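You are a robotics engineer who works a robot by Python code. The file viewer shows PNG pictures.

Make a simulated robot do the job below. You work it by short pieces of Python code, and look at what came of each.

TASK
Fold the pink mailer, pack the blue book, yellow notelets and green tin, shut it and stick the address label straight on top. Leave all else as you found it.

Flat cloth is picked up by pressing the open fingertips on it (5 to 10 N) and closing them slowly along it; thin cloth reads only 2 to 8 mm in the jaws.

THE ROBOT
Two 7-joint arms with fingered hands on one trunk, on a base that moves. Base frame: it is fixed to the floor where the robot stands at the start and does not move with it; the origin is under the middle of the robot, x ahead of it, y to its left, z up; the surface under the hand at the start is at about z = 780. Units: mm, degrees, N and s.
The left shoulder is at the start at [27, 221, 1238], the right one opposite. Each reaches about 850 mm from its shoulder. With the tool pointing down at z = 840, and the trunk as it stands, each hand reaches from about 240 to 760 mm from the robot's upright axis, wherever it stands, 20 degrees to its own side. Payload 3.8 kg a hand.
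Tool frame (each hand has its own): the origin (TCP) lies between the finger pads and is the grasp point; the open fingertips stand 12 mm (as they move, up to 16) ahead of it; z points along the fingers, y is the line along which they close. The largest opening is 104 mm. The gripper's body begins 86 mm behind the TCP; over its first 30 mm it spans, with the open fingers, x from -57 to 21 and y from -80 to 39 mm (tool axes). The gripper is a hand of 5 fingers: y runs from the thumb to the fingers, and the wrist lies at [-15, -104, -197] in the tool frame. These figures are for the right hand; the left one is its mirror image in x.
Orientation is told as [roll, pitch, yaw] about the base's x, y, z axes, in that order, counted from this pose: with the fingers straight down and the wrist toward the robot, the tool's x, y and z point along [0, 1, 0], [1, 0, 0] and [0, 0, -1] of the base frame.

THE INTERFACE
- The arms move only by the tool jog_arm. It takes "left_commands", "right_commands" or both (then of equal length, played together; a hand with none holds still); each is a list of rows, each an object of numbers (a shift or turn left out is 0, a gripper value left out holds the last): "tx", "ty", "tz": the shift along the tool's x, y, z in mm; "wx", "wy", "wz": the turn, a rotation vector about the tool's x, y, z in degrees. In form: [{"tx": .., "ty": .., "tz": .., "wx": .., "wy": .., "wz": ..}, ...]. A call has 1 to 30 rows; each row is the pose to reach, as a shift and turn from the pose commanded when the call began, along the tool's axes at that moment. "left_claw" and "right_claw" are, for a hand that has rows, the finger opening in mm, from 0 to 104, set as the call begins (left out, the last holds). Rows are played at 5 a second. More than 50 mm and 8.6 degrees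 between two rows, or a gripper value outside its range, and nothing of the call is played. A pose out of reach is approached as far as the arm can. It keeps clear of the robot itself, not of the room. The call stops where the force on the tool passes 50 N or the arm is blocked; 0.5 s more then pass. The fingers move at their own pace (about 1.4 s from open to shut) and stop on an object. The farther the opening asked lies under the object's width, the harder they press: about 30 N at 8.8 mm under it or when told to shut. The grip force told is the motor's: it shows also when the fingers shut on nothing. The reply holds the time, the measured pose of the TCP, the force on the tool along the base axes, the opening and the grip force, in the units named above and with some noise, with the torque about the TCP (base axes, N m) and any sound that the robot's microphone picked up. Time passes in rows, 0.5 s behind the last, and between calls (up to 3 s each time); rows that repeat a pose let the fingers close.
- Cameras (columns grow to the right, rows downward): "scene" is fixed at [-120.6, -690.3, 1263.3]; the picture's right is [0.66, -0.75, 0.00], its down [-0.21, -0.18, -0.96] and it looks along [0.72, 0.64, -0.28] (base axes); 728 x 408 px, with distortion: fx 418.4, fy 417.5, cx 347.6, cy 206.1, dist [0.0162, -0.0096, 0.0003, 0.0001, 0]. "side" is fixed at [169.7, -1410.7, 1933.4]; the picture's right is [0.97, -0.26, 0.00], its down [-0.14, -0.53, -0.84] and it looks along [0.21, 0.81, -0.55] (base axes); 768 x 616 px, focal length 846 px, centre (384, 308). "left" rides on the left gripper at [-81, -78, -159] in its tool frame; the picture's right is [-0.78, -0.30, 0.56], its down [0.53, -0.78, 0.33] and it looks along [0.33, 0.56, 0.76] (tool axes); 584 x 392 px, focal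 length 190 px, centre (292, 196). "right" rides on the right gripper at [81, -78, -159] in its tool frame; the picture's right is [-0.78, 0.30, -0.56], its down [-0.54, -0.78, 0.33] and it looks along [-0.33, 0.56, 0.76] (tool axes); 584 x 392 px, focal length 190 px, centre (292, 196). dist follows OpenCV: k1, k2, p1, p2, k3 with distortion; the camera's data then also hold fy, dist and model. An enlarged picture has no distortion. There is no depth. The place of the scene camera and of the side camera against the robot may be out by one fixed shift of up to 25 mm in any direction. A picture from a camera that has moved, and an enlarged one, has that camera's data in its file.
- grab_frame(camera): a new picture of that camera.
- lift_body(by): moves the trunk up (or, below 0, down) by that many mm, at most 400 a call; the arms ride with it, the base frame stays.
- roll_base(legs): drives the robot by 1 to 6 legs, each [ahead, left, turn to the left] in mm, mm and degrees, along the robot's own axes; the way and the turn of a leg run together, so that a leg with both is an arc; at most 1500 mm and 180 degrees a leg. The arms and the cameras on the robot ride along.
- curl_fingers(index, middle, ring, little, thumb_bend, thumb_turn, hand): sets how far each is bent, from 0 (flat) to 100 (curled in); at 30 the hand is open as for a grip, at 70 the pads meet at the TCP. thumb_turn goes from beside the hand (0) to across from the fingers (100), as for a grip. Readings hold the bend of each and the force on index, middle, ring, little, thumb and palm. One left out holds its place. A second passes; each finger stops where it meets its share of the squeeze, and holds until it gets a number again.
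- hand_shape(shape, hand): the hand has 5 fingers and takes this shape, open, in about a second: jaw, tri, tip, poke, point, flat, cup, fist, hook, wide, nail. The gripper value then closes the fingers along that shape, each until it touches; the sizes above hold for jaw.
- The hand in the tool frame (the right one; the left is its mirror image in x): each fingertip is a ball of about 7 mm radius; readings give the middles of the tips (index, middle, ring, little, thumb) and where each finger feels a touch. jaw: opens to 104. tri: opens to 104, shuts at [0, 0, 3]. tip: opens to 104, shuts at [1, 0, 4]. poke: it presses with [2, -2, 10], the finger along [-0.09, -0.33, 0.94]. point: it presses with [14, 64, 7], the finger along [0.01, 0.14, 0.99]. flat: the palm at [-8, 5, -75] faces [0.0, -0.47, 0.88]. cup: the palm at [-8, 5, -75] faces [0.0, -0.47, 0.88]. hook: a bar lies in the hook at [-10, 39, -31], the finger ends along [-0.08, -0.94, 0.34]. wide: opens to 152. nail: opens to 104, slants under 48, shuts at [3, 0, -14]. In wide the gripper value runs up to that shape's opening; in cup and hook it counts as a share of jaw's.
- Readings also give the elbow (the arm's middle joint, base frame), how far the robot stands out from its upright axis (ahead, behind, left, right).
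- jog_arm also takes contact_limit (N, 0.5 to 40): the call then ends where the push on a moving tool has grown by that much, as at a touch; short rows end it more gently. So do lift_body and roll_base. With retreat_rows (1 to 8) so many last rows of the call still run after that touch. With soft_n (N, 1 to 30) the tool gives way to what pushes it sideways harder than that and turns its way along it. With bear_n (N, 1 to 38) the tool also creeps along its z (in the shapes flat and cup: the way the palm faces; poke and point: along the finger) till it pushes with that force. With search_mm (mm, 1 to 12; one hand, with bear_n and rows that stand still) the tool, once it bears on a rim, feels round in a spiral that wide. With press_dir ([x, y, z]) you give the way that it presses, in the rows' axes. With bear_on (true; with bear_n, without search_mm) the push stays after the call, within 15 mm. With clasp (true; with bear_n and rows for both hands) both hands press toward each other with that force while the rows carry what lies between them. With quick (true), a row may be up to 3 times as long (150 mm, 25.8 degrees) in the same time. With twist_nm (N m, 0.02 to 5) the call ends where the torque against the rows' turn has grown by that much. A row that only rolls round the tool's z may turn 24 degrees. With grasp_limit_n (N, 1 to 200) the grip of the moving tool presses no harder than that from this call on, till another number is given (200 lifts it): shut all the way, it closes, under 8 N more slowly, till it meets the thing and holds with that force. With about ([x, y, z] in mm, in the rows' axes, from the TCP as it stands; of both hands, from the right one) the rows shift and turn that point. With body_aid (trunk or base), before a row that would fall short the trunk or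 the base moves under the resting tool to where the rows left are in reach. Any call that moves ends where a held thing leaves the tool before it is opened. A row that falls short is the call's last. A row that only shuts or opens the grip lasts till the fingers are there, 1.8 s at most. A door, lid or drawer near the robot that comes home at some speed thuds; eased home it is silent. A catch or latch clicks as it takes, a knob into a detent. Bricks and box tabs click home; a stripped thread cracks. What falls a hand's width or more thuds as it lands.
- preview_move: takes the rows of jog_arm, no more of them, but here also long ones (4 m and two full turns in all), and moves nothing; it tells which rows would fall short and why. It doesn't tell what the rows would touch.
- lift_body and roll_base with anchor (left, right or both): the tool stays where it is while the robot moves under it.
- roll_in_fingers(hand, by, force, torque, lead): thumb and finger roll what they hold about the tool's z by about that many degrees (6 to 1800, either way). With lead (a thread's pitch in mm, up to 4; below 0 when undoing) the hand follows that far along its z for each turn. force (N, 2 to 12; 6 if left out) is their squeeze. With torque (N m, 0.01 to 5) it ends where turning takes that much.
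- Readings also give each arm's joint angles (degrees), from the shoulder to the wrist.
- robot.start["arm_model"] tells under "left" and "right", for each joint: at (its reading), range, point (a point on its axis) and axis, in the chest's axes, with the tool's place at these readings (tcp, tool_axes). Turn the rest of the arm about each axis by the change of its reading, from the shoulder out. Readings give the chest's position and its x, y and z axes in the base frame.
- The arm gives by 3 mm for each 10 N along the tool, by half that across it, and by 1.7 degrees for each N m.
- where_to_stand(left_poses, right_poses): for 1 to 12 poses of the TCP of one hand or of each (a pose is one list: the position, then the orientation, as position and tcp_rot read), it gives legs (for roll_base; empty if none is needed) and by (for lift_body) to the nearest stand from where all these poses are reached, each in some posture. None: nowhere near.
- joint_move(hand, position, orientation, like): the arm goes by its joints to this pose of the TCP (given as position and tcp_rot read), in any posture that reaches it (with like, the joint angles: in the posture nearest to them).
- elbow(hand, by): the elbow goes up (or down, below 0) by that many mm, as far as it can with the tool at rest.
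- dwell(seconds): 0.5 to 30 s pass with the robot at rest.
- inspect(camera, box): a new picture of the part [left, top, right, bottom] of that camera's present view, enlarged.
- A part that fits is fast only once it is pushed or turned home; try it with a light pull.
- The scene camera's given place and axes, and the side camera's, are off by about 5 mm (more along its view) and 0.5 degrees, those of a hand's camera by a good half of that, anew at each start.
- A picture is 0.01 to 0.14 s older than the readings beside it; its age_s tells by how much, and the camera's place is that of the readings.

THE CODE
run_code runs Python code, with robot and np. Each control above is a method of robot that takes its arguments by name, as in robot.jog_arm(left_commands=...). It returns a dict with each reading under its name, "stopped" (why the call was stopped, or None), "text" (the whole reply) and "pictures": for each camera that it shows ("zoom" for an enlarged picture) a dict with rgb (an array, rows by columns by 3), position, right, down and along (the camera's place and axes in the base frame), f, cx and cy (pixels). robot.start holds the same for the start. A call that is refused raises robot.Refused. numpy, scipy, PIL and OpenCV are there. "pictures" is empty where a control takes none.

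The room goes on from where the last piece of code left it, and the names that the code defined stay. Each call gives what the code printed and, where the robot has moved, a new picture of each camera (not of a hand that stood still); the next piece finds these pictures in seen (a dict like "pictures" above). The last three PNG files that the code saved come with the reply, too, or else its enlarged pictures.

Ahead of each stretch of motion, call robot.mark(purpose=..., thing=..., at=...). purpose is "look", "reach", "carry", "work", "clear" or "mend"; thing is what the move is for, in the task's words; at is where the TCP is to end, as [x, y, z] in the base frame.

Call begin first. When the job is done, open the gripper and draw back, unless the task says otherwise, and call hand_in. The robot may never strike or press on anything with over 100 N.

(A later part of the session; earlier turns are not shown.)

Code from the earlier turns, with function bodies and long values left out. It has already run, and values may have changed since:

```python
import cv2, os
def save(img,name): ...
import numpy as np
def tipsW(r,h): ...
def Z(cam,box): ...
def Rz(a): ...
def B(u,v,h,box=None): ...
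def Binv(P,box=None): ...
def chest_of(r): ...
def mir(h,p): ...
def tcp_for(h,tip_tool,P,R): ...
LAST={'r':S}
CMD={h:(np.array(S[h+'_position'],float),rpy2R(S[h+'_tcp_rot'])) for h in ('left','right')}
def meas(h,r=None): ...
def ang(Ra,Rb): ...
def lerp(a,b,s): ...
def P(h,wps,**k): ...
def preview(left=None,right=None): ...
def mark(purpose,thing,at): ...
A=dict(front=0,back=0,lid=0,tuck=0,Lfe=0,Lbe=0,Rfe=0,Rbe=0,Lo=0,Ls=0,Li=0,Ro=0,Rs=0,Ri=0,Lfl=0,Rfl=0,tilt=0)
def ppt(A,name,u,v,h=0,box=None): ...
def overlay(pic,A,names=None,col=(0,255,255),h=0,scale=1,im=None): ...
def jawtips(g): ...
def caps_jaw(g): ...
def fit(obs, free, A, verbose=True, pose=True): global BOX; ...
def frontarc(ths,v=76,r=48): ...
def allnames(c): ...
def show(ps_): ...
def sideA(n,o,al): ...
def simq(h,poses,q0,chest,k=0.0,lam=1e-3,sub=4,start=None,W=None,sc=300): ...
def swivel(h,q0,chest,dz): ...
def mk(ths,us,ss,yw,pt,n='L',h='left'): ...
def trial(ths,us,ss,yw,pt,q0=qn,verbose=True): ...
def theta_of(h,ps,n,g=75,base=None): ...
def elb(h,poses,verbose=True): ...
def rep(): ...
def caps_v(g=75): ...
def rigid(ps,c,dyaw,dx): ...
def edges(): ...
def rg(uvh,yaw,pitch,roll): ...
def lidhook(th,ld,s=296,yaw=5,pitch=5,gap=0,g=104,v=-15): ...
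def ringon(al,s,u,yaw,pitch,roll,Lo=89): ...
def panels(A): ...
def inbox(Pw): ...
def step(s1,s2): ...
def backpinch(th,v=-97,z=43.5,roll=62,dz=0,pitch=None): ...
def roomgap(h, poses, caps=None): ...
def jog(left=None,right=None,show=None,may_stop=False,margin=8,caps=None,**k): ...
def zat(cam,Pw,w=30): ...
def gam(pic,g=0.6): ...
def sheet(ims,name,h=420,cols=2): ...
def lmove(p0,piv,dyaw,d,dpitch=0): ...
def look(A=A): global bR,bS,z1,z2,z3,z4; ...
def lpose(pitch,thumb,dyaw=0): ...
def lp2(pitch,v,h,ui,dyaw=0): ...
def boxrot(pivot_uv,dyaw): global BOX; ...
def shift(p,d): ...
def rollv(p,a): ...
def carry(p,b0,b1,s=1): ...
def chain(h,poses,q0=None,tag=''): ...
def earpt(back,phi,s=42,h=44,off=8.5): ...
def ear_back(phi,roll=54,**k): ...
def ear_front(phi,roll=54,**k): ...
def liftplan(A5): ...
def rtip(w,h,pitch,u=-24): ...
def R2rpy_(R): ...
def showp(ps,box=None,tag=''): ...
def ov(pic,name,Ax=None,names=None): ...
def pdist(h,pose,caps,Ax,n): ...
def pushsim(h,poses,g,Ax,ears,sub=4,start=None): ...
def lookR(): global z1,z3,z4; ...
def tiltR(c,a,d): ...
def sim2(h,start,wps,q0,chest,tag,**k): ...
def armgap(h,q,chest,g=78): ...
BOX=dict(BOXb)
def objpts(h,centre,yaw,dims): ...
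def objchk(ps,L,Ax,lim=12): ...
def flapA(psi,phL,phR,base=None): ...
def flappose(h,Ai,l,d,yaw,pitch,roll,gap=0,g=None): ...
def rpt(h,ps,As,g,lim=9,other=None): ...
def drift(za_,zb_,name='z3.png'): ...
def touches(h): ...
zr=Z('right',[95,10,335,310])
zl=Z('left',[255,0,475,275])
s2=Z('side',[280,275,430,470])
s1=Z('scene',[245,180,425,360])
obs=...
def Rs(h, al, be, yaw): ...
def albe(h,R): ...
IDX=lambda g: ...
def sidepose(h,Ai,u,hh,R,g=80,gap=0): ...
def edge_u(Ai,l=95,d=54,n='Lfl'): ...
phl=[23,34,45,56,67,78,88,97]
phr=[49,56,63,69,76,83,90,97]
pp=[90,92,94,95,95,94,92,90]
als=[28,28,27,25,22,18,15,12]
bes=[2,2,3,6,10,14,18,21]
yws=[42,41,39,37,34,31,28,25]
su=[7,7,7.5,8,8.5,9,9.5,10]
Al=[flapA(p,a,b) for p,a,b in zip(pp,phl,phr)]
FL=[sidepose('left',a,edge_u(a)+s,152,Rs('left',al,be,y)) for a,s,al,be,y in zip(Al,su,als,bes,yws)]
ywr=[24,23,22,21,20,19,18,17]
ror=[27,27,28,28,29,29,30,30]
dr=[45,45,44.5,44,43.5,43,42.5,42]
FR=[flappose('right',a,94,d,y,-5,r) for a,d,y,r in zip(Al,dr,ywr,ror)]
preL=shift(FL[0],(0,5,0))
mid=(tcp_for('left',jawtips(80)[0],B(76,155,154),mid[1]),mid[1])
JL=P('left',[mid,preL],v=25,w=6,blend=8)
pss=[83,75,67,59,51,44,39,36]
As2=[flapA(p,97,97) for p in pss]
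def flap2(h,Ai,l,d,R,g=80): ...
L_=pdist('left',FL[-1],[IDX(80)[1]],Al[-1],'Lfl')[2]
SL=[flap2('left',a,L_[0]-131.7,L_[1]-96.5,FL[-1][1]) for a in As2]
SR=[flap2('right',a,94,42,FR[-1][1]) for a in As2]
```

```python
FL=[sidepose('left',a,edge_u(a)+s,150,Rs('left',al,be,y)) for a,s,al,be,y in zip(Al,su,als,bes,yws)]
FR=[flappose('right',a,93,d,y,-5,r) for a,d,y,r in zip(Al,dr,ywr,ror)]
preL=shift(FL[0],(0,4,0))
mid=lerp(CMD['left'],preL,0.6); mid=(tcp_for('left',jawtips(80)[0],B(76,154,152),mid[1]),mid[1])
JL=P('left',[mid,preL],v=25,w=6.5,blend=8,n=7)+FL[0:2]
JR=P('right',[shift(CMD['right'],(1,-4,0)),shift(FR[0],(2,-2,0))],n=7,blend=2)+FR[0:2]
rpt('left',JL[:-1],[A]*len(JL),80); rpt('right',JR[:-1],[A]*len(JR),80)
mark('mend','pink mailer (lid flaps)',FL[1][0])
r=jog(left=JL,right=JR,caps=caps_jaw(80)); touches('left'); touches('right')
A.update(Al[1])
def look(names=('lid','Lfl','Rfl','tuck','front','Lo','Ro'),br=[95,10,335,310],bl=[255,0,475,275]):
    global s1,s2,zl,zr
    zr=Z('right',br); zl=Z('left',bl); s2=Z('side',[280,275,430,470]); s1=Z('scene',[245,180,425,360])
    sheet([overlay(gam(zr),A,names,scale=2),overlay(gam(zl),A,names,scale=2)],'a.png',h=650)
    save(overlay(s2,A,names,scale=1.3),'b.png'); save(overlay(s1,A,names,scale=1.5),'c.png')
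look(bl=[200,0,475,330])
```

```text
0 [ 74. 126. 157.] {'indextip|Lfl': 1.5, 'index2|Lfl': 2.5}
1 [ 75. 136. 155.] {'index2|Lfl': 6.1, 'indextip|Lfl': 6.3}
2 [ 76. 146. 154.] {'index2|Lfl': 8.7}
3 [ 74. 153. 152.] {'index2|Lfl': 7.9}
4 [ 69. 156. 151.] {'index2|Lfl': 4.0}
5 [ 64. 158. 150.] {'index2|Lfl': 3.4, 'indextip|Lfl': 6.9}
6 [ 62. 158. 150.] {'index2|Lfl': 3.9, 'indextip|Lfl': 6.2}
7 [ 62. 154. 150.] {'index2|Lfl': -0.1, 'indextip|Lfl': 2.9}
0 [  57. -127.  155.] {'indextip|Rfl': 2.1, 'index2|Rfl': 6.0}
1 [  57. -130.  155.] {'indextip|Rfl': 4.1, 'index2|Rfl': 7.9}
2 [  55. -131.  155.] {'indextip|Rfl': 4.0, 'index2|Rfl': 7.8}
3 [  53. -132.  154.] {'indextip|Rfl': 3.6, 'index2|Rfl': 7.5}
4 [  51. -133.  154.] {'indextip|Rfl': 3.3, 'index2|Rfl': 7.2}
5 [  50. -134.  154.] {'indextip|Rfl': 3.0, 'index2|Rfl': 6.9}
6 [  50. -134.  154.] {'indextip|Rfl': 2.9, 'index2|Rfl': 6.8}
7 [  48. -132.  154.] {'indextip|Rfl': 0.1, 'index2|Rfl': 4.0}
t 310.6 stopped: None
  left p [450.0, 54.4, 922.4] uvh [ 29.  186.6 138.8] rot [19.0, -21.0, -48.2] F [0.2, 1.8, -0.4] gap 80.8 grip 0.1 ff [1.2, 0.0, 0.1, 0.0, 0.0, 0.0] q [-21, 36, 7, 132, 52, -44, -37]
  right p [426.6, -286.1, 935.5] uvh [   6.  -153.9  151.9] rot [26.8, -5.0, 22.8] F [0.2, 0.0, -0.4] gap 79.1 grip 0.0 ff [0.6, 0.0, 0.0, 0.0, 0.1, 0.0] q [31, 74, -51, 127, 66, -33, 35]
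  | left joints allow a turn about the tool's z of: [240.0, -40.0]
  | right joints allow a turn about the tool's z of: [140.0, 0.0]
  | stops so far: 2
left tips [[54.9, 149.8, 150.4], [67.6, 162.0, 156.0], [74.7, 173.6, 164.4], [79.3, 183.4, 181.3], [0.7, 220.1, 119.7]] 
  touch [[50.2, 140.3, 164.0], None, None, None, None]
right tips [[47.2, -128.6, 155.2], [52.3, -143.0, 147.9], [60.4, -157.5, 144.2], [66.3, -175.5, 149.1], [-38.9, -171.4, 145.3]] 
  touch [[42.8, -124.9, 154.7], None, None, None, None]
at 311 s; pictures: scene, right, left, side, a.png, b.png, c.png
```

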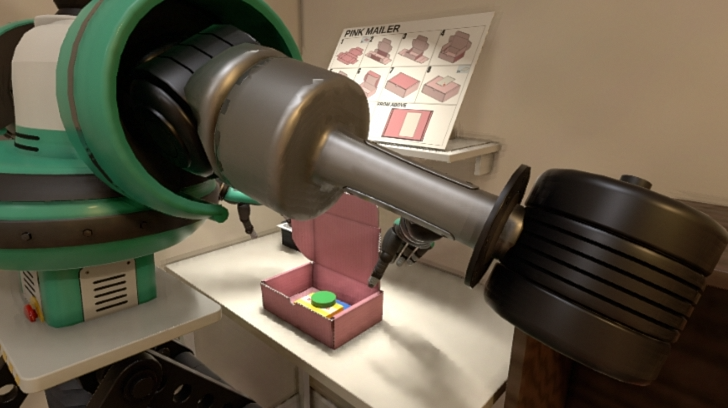

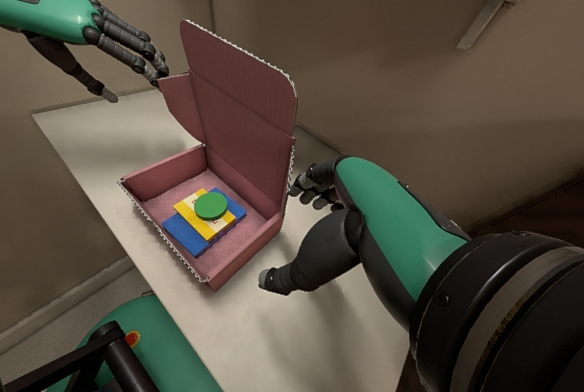

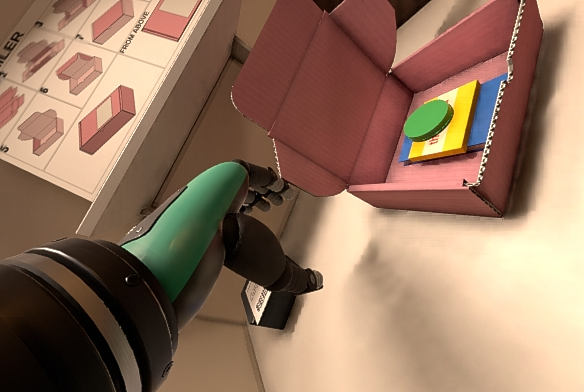

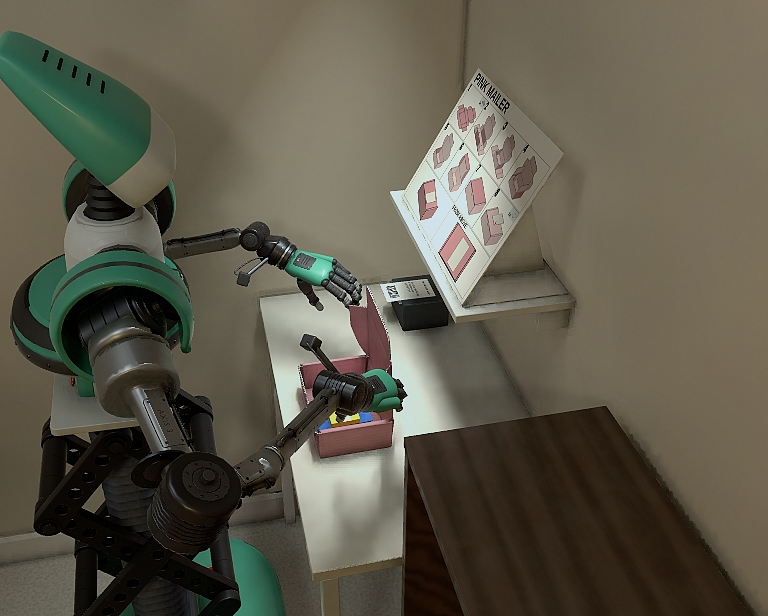

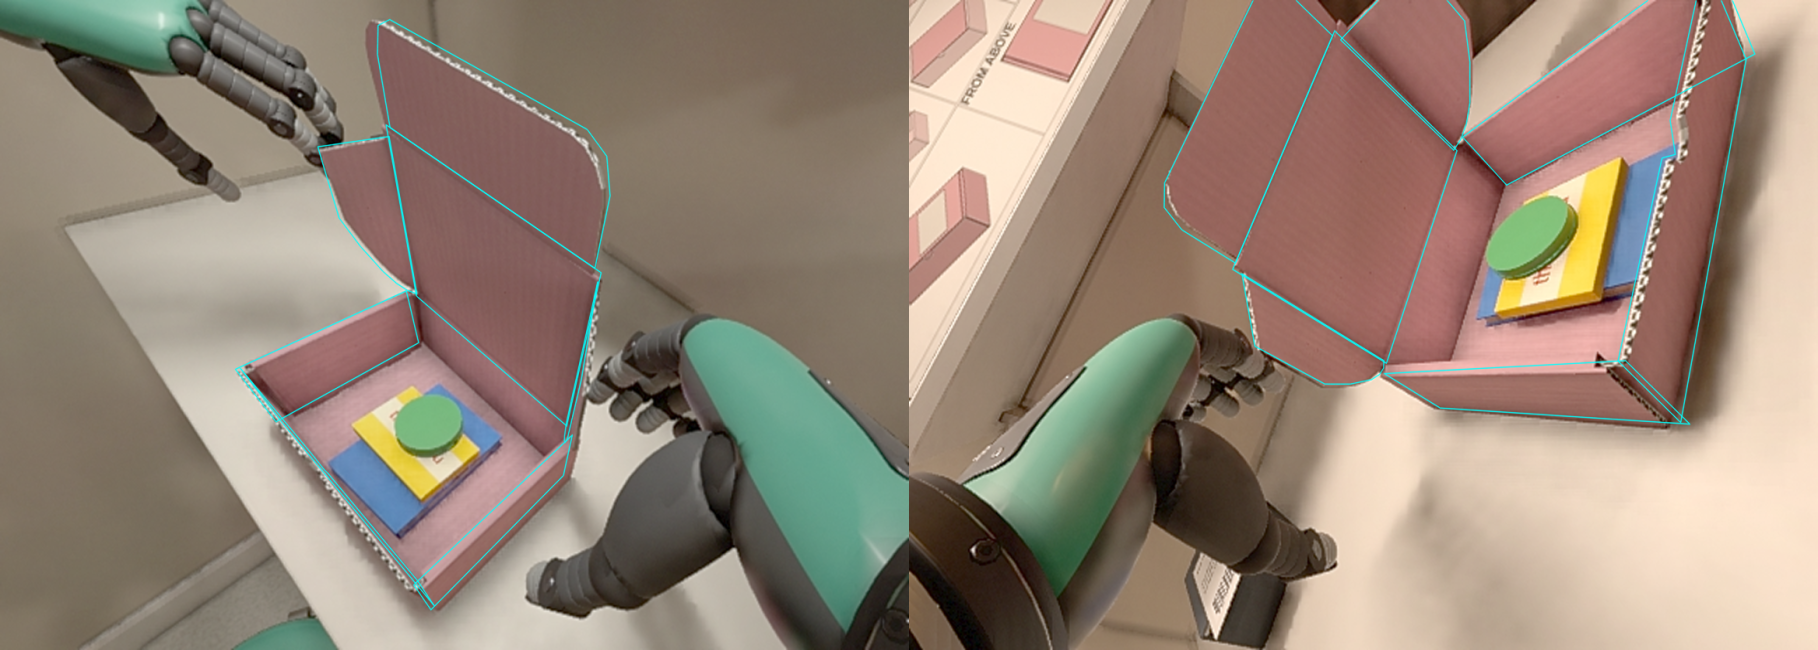

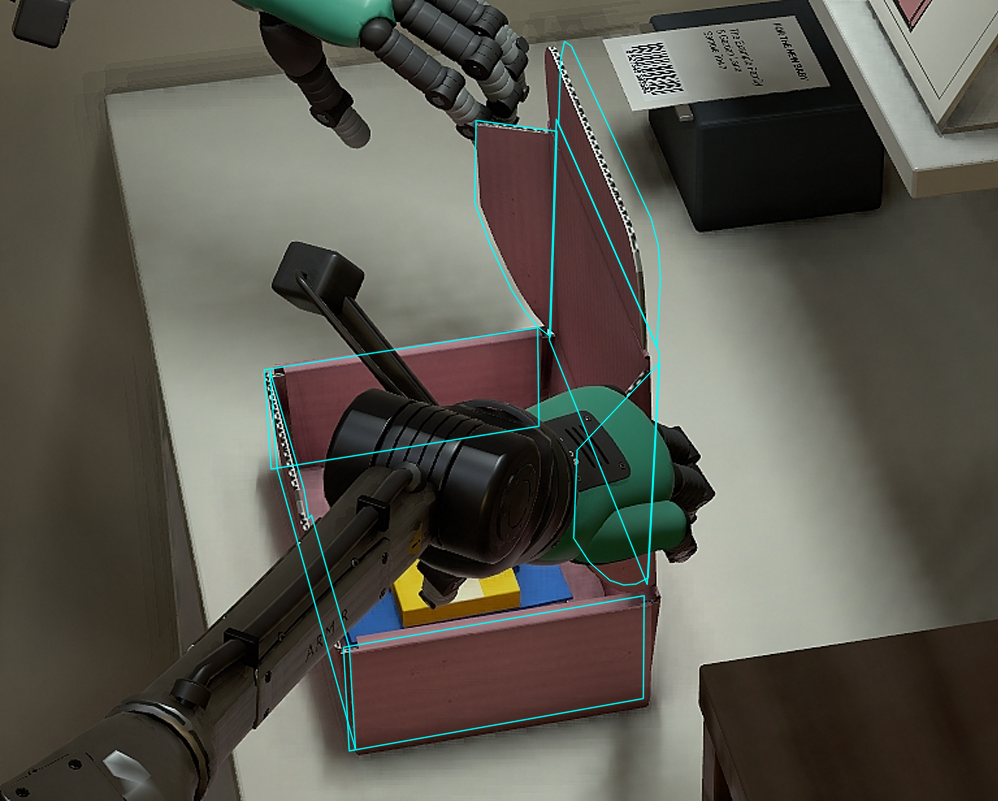

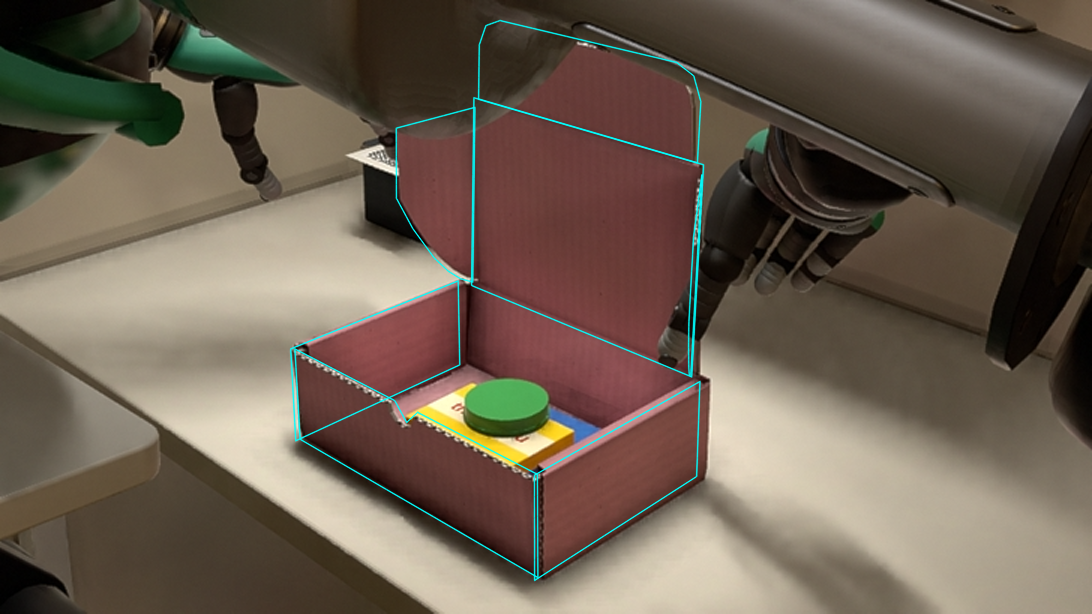

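```python
mark('work','pink mailer (lid flaps)',FL[-1][0])
r=jog(left=FL[2:6],right=FR[2:6],caps=caps_jaw(80)); touches('left'); touches('right')
A.update(Al[5])
look(bl=[200,0,520,330])
```

```text
t 311.9 stopped: None
  left p [426.0, 9.7, 919.1] uvh [  5.  141.9 135.5] rot [-3.0, -22.2, -29.9] F [-0.8, 1.6, -0.5] gap 81.2 grip 0.1 ff [1.9, 0.0, 0.1, 0.0, 0.1, 0.0] q [-21, 25, 5, 135, 46, -52, -19]
  right p [420.6, -265.3, 936.6] uvh [  -0.  -133.1  153. ] rot [29.0, -5.1, 18.6] F [-0.1, -2.4, 0.4] gap 80.3 grip 0.0 ff [2.8, 0.0, 0.0, 0.1, 0.0, 0.0] q [30, 72, -52, 130, 55, -34, 49]
  | left joints allow a turn about the tool's z of: [210.0, -40.0]
  | right joints allow a turn about the tool's z of: [130.0, -10.0]
  | stops so far: 2
left tips [[42.3, 114.2, 150.1], [50.3, 129.2, 149.3], [56.2, 143.7, 152.5], [61.7, 158.7, 164.7], [-32.3, 163.7, 115.1]] 
  touch [[39.7, 107.3, 149.8], None, None, None, None]
right tips [[42.9, -110.9, 156.6], [46.9, -125.4, 148.8], [53.9, -140.2, 144.5], [58.6, -158.7, 148.6], [-46.2, -147.2, 146.4]] 
  touch [[44.0, -104.6, 151.5], None, None, None, None]
at 312 s; pictures: scene, right, left, side, a.png, b.png, c.png
```

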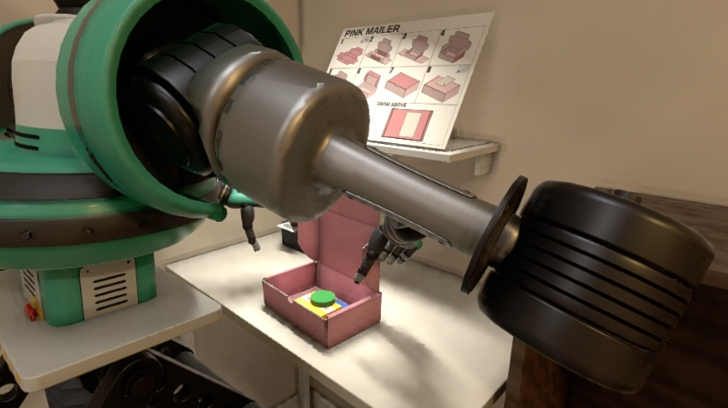

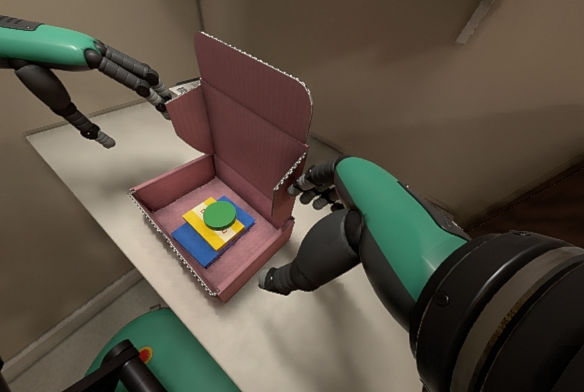

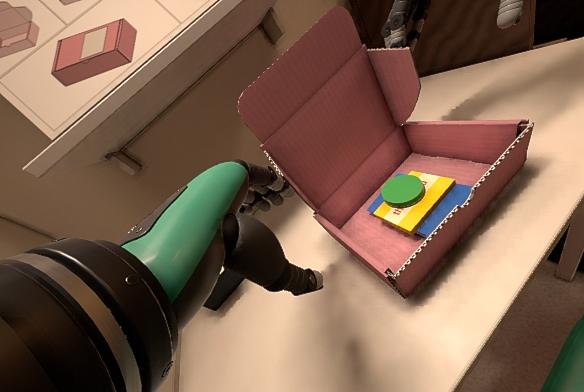

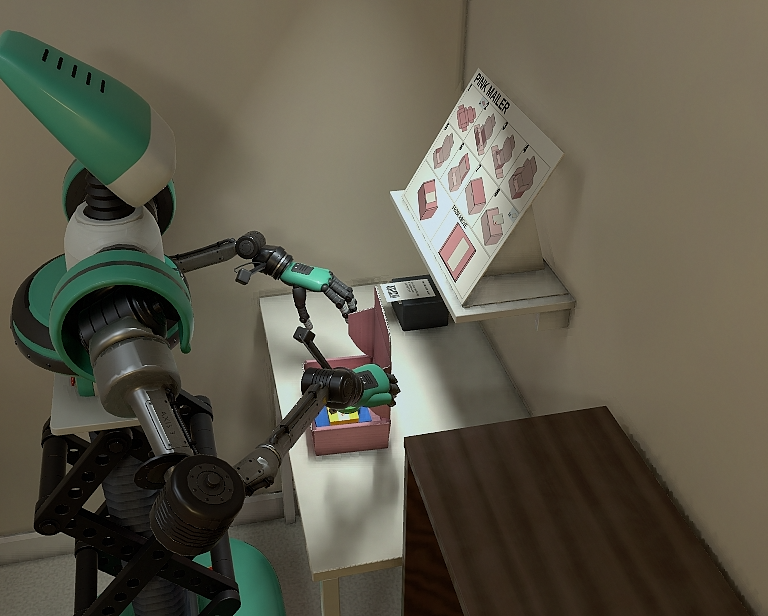

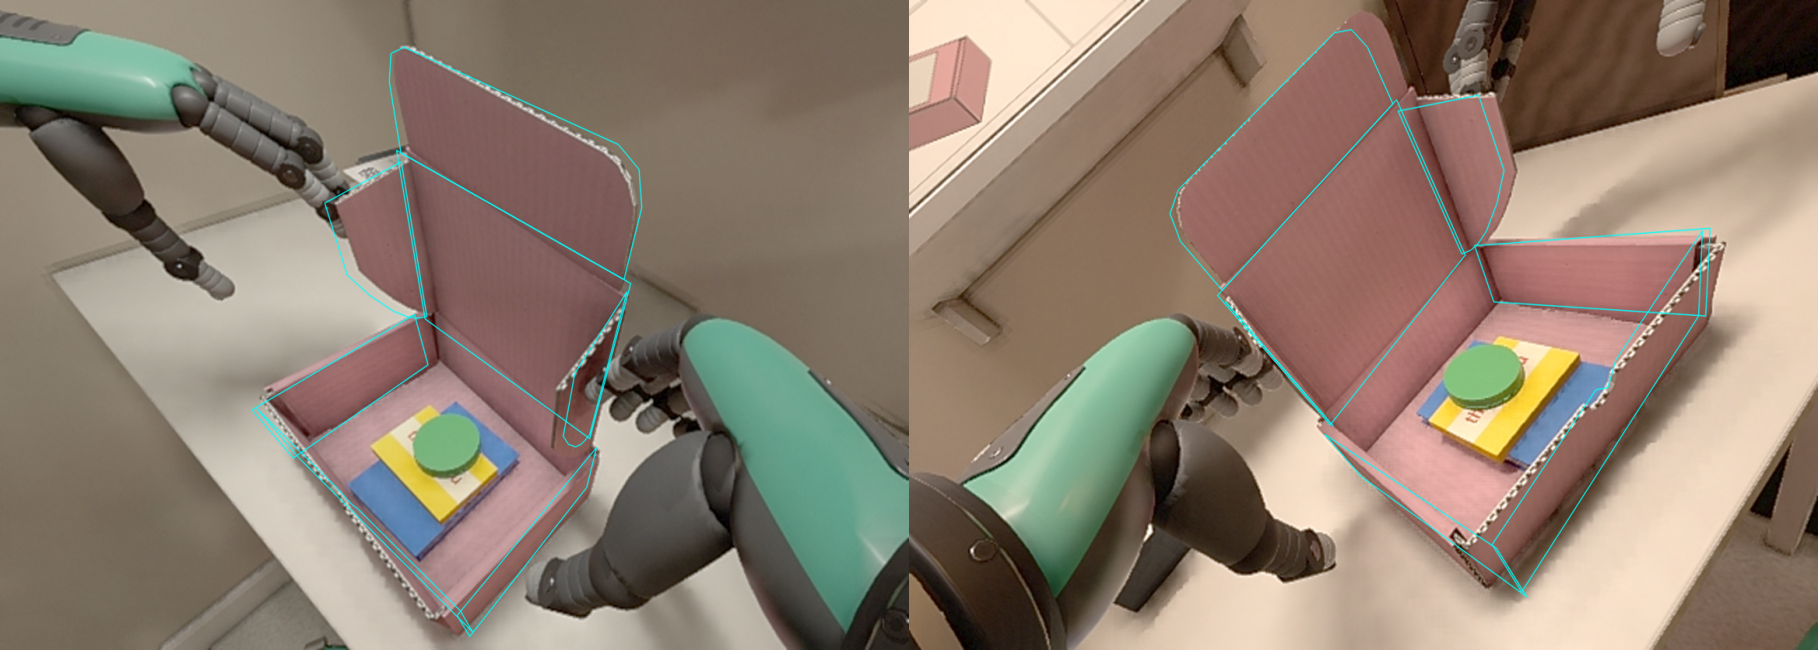

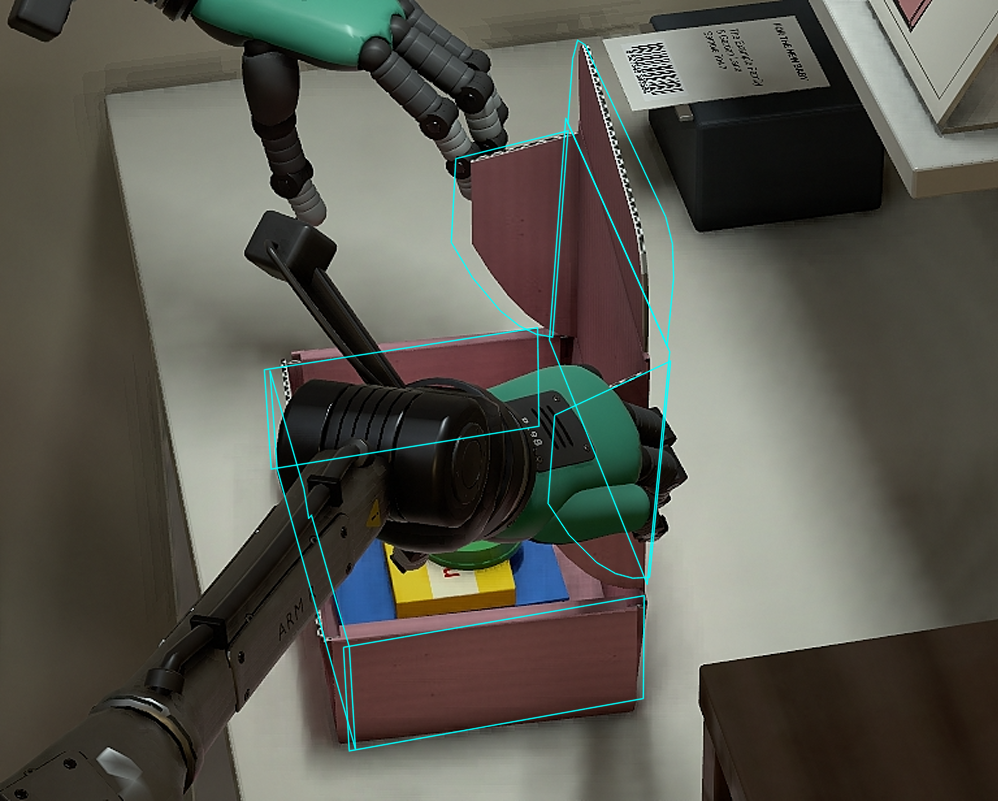

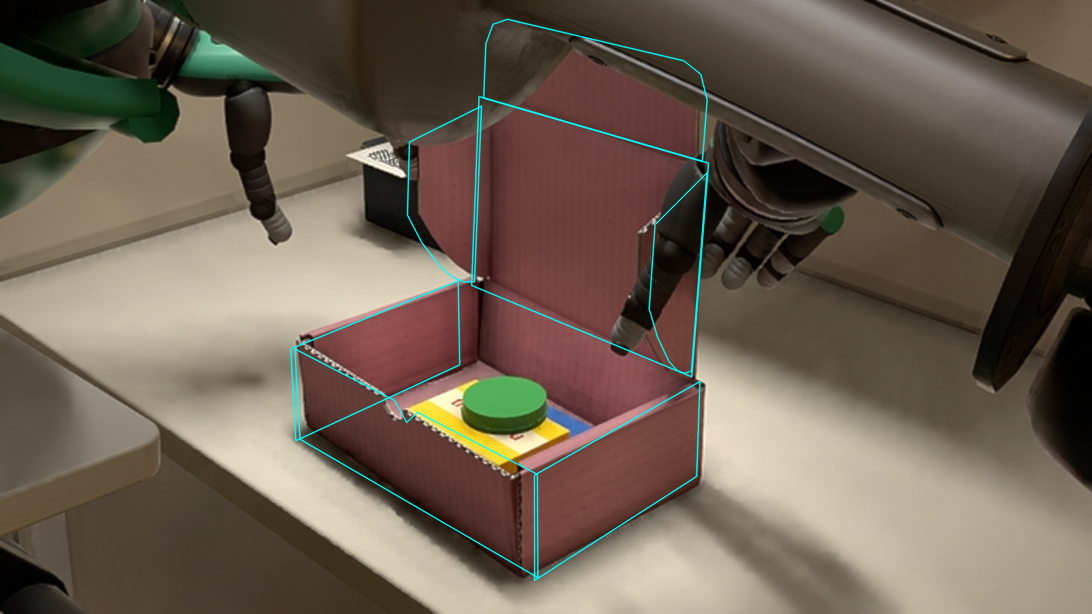

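```python
PN=panels(A)
for n in ('Ro','Rs','Ri','floor'):
    if n in PN: print(n,np.round(PN[n][1],1).tolist(), [ (PN[n][0]@np.array([u,v,0,1]))[:3].round(1).tolist() for u,v in PN[n][1][:4]])
print(PN.keys())
def big(pic,name,s=2,g=0.7):
    save(cv2.resize(gam(pic,g)['rgb'],None,fx=s,fy=s,interpolation=cv2.INTER_CUBIC),name)
zr=Z('right',[110,20,330,310]); zl=Z('left',[230,0,545,305]); s1=Z('scene',[255,215,395,355])
big(zr,'a.png'); big(zl,'b.png'); big(s1,'c.png',1.5)
```

```text
Ro [[-70.5, -107.3], [-70.5, -171.5], [70.5, -171.5], [70.5, -107.3]] [[-70.5, -105.8, -1.5], [-70.5, -105.8, 62.7], [70.5, -105.8, 62.7], [70.5, -105.8, -1.5]]
Rs [[-67.0, -171.5], [-66.7, -177.0], [66.7, -177.0], [67.0, -171.5]] [[-67.0, -107.3, 61.2], [-66.7, -101.8, 61.2], [66.7, -101.8, 61.2], [67.0, -107.3, 61.2]]
Ri [[-66.7, -177.0], [-63.5, -238.8], [-49.0, -238.8], [-47.0, -241.5], [-26.0, -241.5], [-24.0, -238.8], [24.0, -238.8], [26.0, -241.5], [47.0, -241.5], [49.0, -238.8], [63.5, -238.8], [66.7, -177.0]] [[-66.7, -103.3, 62.7], [-63.5, -103.3, 0.9], [-49.0, -103.3, 0.9], [-47.0, -103.3, -1.8]]
dict_keys(['base', 'front', 'back', 'lid', 'tuck', 'Lfe', 'Lbe', 'Lfl', 'Lo', 'Ls', 'Li', 'Rfe', 'Rbe', 'Rfl', 'Ro', 'Rs', 'Ri'])
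at 312 s; pictures: a.png, b.png, c.png
```

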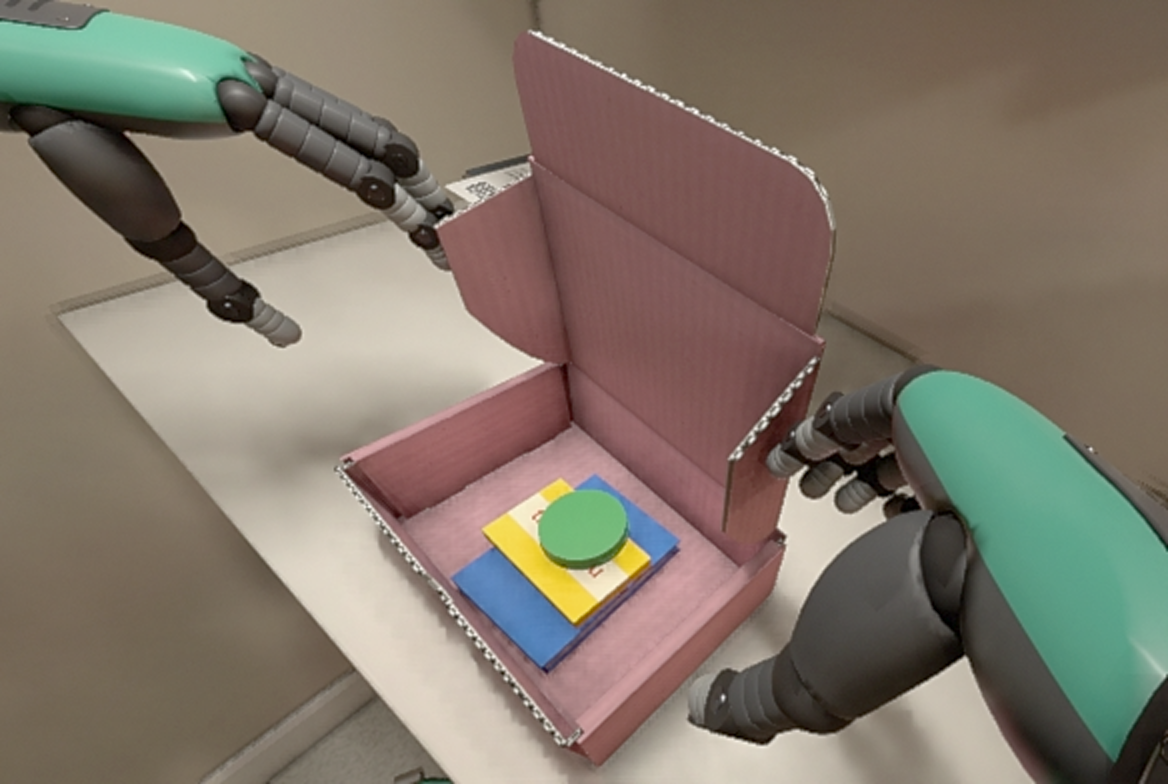

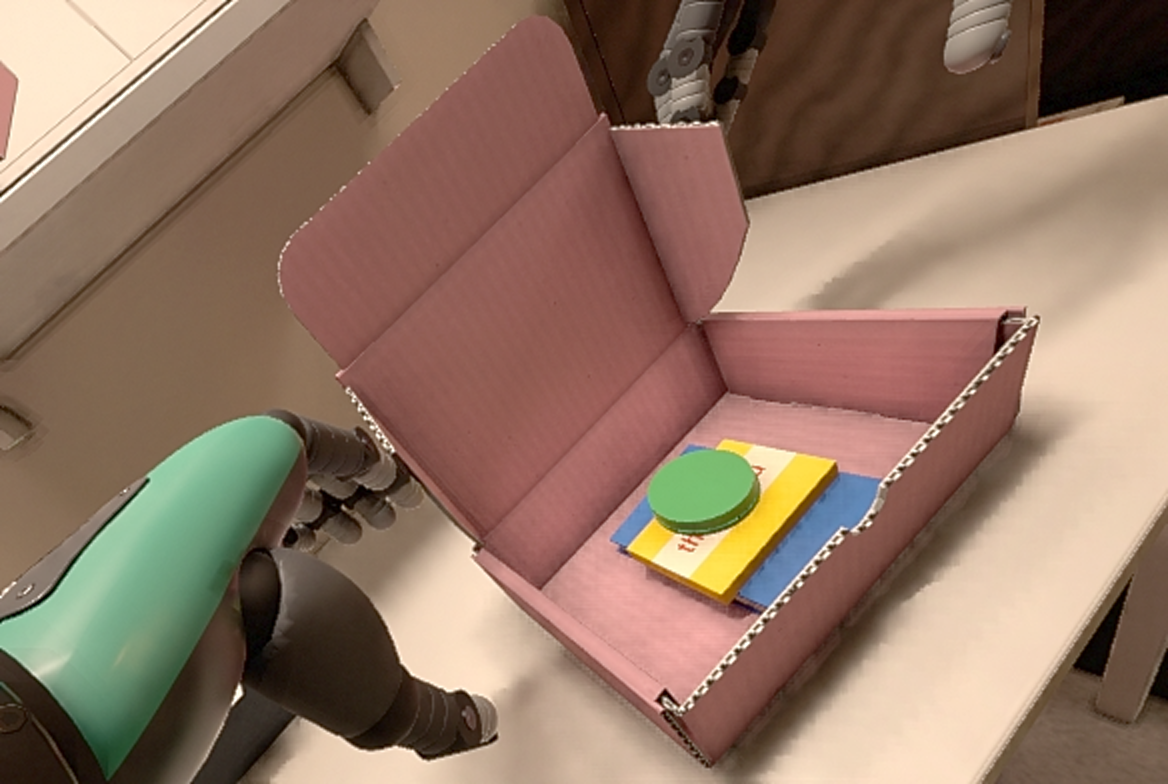

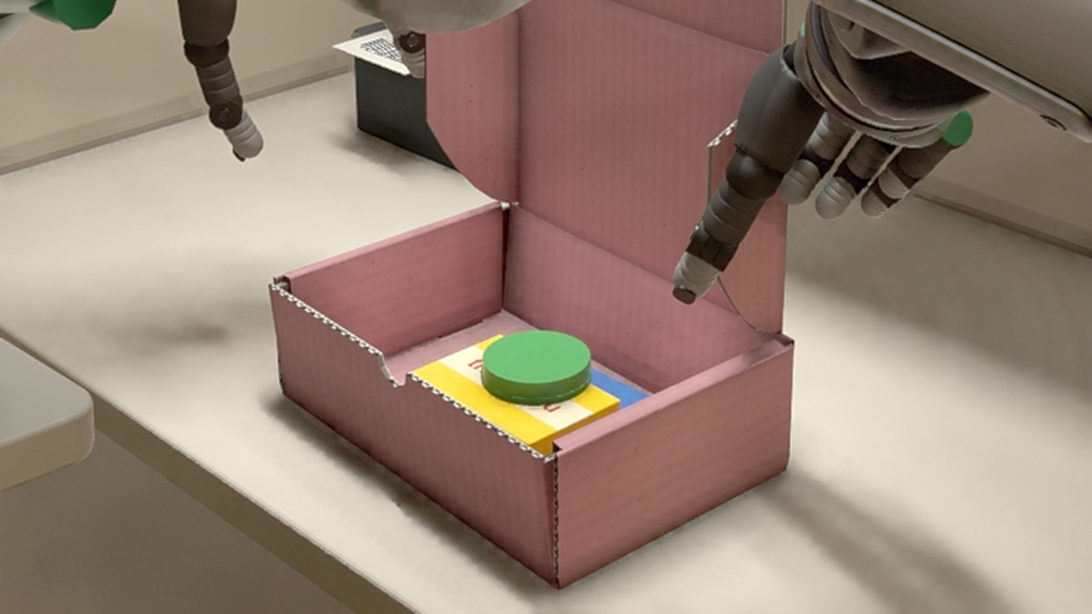

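```python
def O(pic,s,L): return [(pic,(x+0.5)/s-0.5,(y+0.5)/s-0.5,*k) for x,y,*k in L]
obs=O(zr,2,[(438,226,'Lfl',241,150.5,-1),(532,174,'Lfl',259.5,96.5,0),(531,158,'lid',266,96.5,0),(823,342,'lid',266,-96.5,0),(731,460,'Rfl',241,-150.5,-1.5),(726,530,'Rfl',191,-150.5,-1.5),(566,363,'lid',131.7,96.5,0),(573,424,'base',67.5,100.3,0),(336,466,'front',-132.3,105.3,-1.5),(565,745,'front',-132.3,-105.3,-1.5),(785,541,'Ro',70.5,-171.5,-3),(583,750,'Ro',-70.5,-171.5,-3)])
obs+=O(zl,2,[(604,115,'lid',266,-96.5,0),(720,123,'Rfl',241,-150.5,0),(748,222,'Rfl',191,-150.5,0),(695,322,'lid',131.7,-96.5,0),(728,392,'base',67.5,-100.3,0),(337,375,'lid',266,96.5,0),(483,541,'lid',131.7,96.5,0),(1038,318,'front',-132.3,-105.3,-1.5),(679,713,'front',-132.3,105.3,-1.5),(1026,308,'Ro',-70.5,-171.5,-3),(473,555,'Lo',70.5,171.5,-3),(708,768,'Lo',-70.5,107.3,-3)])
obs+=O(s1,1.5,[(560,590,'Ro',-70.5,-107.3,-3),(788,470,'Ro',70.5,-107.3,-3),(794,342,'Ro',70.5,-171.5,-3),(282,393,'front',-69,105.3,-3)])
fit(obs,['lid','Lfl','Rfl','front','back'],A)
print('psi',180-A['lid']-A['back'])
touches('left'); touches('right')
for h,n in (('left','Lfl'),('right','Rfl')):
    print(pdist(h,meas(h),IDX(80),A,n),pdist(h,CMD[h],IDX(80),A,n))
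print(Binv(ppt(A,'lid',131.7,0,-1.5)),Binv(ppt(A,'front',-132.3,0,0)))
sheet([overlay(gam(zr),A,scale=2),overlay(gam(zl),A,scale=2)],'a.png',h=650)
```

```text
c [ 425.8 -130.4] yaw -5.19 {'lid': np.float64(1.4), 'Lfl': np.float64(80.5), 'Rfl': np.float64(84.7), 'front': np.float64(84.6), 'back': np.float64(86.7)} err [0.4 2.7 1.1 0.9 1.2 1.6 3.7 3.2 0.9 0.6 1.6 4.  0.5 1.6 0.7 3.7 2.3 0.6
 1.2 1.5 1.  0.9 1.9 2.2 1.1 0.7 1.7 1.9]
psi 91.92656001831337
left tips [[27.1, 115.3, 150.1], [33.7, 131.0, 149.3], [38.3, 145.9, 152.5], [42.5, 161.4, 164.7], [-51.6, 158.0, 115.1]] 
  touch [[25.2, 108.2, 149.8], None, None, None, None]
right tips [[47.8, -108.8, 156.6], [53.1, -122.9, 148.8], [61.4, -137.0, 144.5], [67.7, -155.1, 148.6], [-37.7, -152.9, 146.4]] 
  touch [[48.3, -102.4, 151.5], None, None, None, None]
(np.float64(1.70269077696668), 'indextip', array([218.82812866, 148.74530498, -11.70269078])) (np.float64(1.2470567831211063), 'indextip', array([218.90880605, 150.73500524, -11.24370779]))
(np.float64(1.5726037709186667), 'indextip', array([ 226.27950549, -126.36439948,  -11.57260377])) (np.float64(0.46084148313763684), 'indextip', array([ 226.14049906, -127.54147507,  -10.46084148]))
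[7.26050793e+01 1.04338842e-14 6.10962731e+01] [-7.34256659e+01  5.19724010e-15  6.16629122e+01]
at 312 s; pictures: a.png
```

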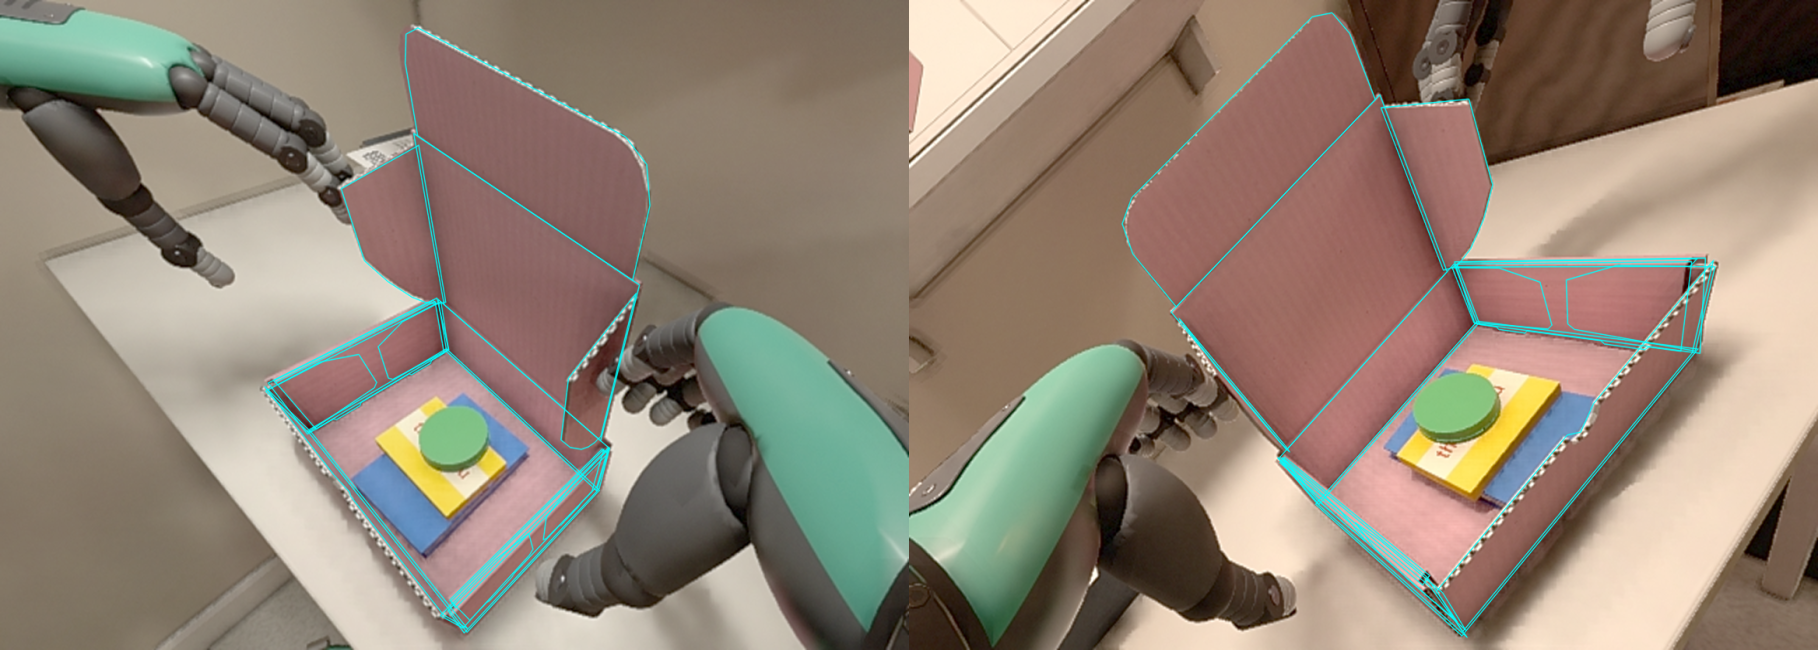

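```python
def local(h,ps,Ai,n,g=80):
    T=panels(Ai)[n][0]; return (Binv(ps[0]+ps[1]@mir(h,jawtips(g)[0]))-T[:3,3])@T[:3,:3]
def atlocal(h,Ai,n,L,R,g=80): return (tcp_for(h,jawtips(g)[0],ppt(Ai,n,*L),R),R)
LL=local('left',CMD['left'],A,'Lfl'); LR=local('right',CMD['right'],A,'Rfl'); print(LL,LR)
seq=[(91,88,90),(89,95,95),(84,98,97),(76,98,97),(67,98,97),(58,98,97),(50,98,97),(44,98,97),(40,98,97),(38,98,97)]
As2=[flapA(*s) for s in seq]
RL=Rs('left',15,17,27); RR=Rs('right',-4,25,22)
print(ang(RL,CMD['left'][1]),ang(RR,CMD['right'][1]),albe('left',CMD['left'][1]),albe('right',CMD['right'][1]))
SL=[atlocal('left',a,'Lfl',LL+[0,-min(i+1,2)*1.2,0],lerp(CMD['left'],(CMD['left'][0],RL),min(1,(i+1)/3))[1]) for i,a in enumerate(As2)]
SR=[atlocal('right',a,'Rfl',LR,lerp(CMD['right'],(CMD['right'][0],RR),min(1,(i+1)/3))[1]) for i,a in enumerate(As2)]
rpt('left',SL,As2,80,other=[('right',p,caps_jaw(80)) for p in SR]); rpt('right',SR,As2,80)
chain('left',SL); chain('right',SR)
print(roomgap('left',SL,caps_jaw(80)),roomgap('right',SR,caps_jaw(80)))
preview(left=SL,right=SR)
```

```text
[218.90880605 150.73500524 -11.24370779] [ 226.14049906 -127.54147507  -10.46084148]
6.274013035254559 6.468848625954568 (np.float64(19.1), np.float64(12.4)) (np.float64(-8.4), np.float64(28.5))
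0 [ 21. 108. 149.] {'indextip|Lfl': 1.2, 'index2|Lfl': 2.9}
1 [ 19. 102. 147.] {'indextip|Lfl': 1.2, 'index2|Lfl': 3.2}
2 [ 11.  99. 142.] {'indextip|Lfl': 1.2, 'index2|Lfl': 3.5}
3 [  0.  99. 133.] {'indextip|Lfl': 1.2, 'index2|Lfl': 3.3}
4 [-10.  99. 121.] {'indextip|Lfl': 1.2, 'index2|Lfl': 3.0}
5 [-18.  99. 107.] {'indextip|Lfl': 1.2, 'index2|Lfl': 2.8}
6 [-24.  99.  94.] {'indextip|Lfl': 1.2, 'index2|Lfl': 2.6, 'index1|Lfl': 8.7}
7 [-27.  99.  84.] {'indextip|Lfl': 1.2, 'index2|Lfl': 2.5, 'index1|Lfl': 7.2}
8 [-28.  99.  77.] {'indextip|Lfl': 1.2, 'index2|Lfl': 2.4, 'middletip|Ls': 4.8, 'middletip|Lo': 5.4, 'indextip|Ls': 5.9, 'index1|Lfl': 6.5}
9 [-29.  99.  73.] {'indextip|Lfl': 1.2, 'middletip|Ls': 2.0, 'middletip|Lo': 2.2, 'index2|Lfl': 2.4, 'indextip|Ls': 2.5, 'indextip|Li': 3.7}
0 [  43. -105.  156.] {'indextip|Rfl': 0.5, 'index2|Rfl': 4.4}
1 [  39. -103.  155.] {'indextip|Rfl': 0.5, 'index2|Rfl': 4.1}
2 [  31. -102.  152.] {'indextip|Rfl': 0.5, 'index2|Rfl': 3.8}
3 [  19. -102.  145.] {'indextip|Rfl': 0.5, 'index2|Rfl': 3.6}
4 [   6. -102.  136.] {'indextip|Rfl': 0.5, 'index2|Rfl': 3.4}
5 [  -4. -102.  124.] {'indextip|Rfl': 0.5, 'index2|Rfl': 3.3}
6 [ -13. -102.  113.] {'indextip|Rfl': 0.5, 'index2|Rfl': 3.2}
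7 [ -17. -102.  104.] {'indextip|Rfl': 0.5, 'index2|Rfl': 3.1}
8 [ -20. -102.   97.] {'indextip|Rfl': 0.5, 'index2|Rfl': 3.0}
9 [ -21. -102.   94.] {'indextip|Rfl': 0.5, 'index2|Rfl': 3.0}
 10 elbow [-75. 176. 981.] [ -21.  181. 1002.] q [-33.  24.   4. 130.  55. -42. -30.] margin [ 33.  47. 142.   9. 109.  60. 142.] err 0.0 maxstep 3.0
 10 elbow [ 103. -653. 1115.] [ 134. -649. 1137.] q [ 13.  70. -54. 138.  15. -38.  73.] margin [ 79.  76.  93.   4. 115.  72.  99.] err 0.0 maxstep 6.0
{'cab': (484.1, 'indextip', 2), 'shelf': (160.2, 'little1', 0), 'wallL': (118.4, 'elbow', 0), 'wallB': (302.3, 'littletip', 0), 'disp': (164.4, 'littletip', 0), 'table': (123.6, 'palm', 9)} {'cab': (93.6, 'wmotor', 0), 'shelf': (151.9, 'palm', 0), 'wallL': (597.7, 'indextip', 9), 'wallB': (297.7, 'ring1', 0), 'disp': (378.9, 'indextip', 1), 'table': (138.6, 'palm', 9)}
preview: every row is in reach
left fingertips at the last pose, as now bent (base frame): [[407.0, -30.0, 858.0], [415.0, -15.0, 855.0], [423.0, -1.0, 856.0], [428.0, 16.0, 867.0], [331.0, 19.0, 825.0]]
right fingertips at the last pose, as now bent (base frame): [[395.0, -229.0, 877.0], [399.0, -244.0, 870.0], [405.0, -259.0, 867.0], [408.0, -279.0, 874.0], [305.0, -258.0, 867.0]]
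at 312 s; pictures: scene, side
```

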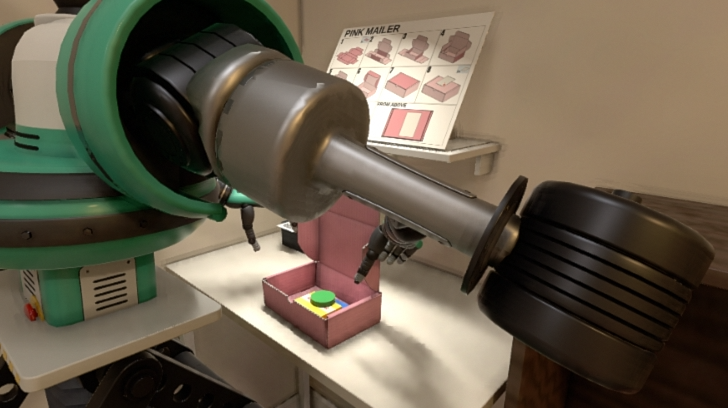

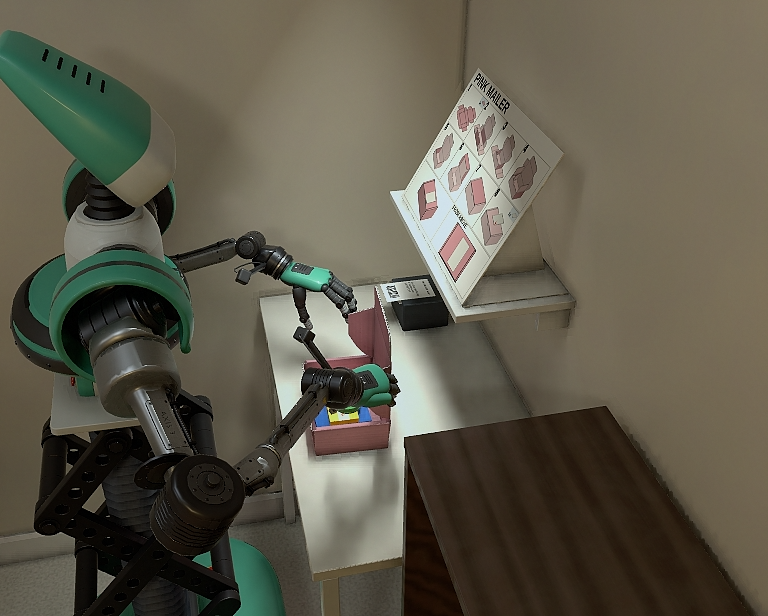

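```python
RR=lerp(CMD['right'],(CMD['right'][0],RR),0.4)[1]
SR=[atlocal('right',a,'Rfl',LR,lerp(CMD['right'],(CMD['right'][0],RR),min(1,(i+1)/3))[1]) for i,a in enumerate(As2)]
chain('right',SR)
mark('work','pink mailer (lid)',SL[-2][0])
r=jog(left=SL[:4],right=SR[:4],caps=caps_jaw(80)); touches('left'); touches('right')
A.update(As2[3])
look(br=[100,20,340,320],bl=[200,0,545,330])
```

```text
10 elbow [ 103. -657. 1124.] [ 133. -653. 1139.] q [ 14.  71. -53. 136.  23. -32.  68.] margin [ 80.  74.  94.   7. 112.  78. 104.] err 0.0 maxstep 4.0
t 313.3 stopped: None
  left p [399.1, -5.0, 903.9] uvh [-37.9 122.5 120.3] rot [-9.3, -20.3, -28.8] F [-0.2, 1.7, 0.8] gap 81.2 grip 0.1 ff [0.0, 0.9, 0.0, 0.0, 0.0, 0.1] q [-25, 25, 5, 135, 51, -52, -19]
  right p [393.0, -254.5, 924.2] uvh [ -21.5 -126.5  140.6] rot [27.4, -5.1, 16.8] F [0.7, -1.5, 0.1] gap 79.0 grip 0.1 ff [1.5, 0.0, 0.0, 0.1, 0.0, 0.0] q [24, 72, -51, 136, 40, -36, 60]
  | left joints allow a turn about the tool's z of: [210.0, -40.0]
  | right joints allow a turn about the tool's z of: [120.0, -10.0]
  | stops so far: 2
left tips [[0.3, 97.3, 133.9], [9.0, 113.9, 131.5], [14.1, 129.0, 133.1], [19.4, 145.2, 143.6], [-78.1, 140.2, 101.4]] 
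  touch [None, [13.4, 105.9, 148.9], None, None, None]
right tips [[20.3, -101.1, 144.6], [25.0, -116.3, 136.6], [32.9, -130.8, 132.7], [38.6, -148.9, 137.4], [-66.6, -143.3, 133.9]] 
  touch [[21.7, -94.4, 140.2], None, None, None, None]
at 313 s; pictures: scene, right, left, side, a.png, b.png, c.png
```

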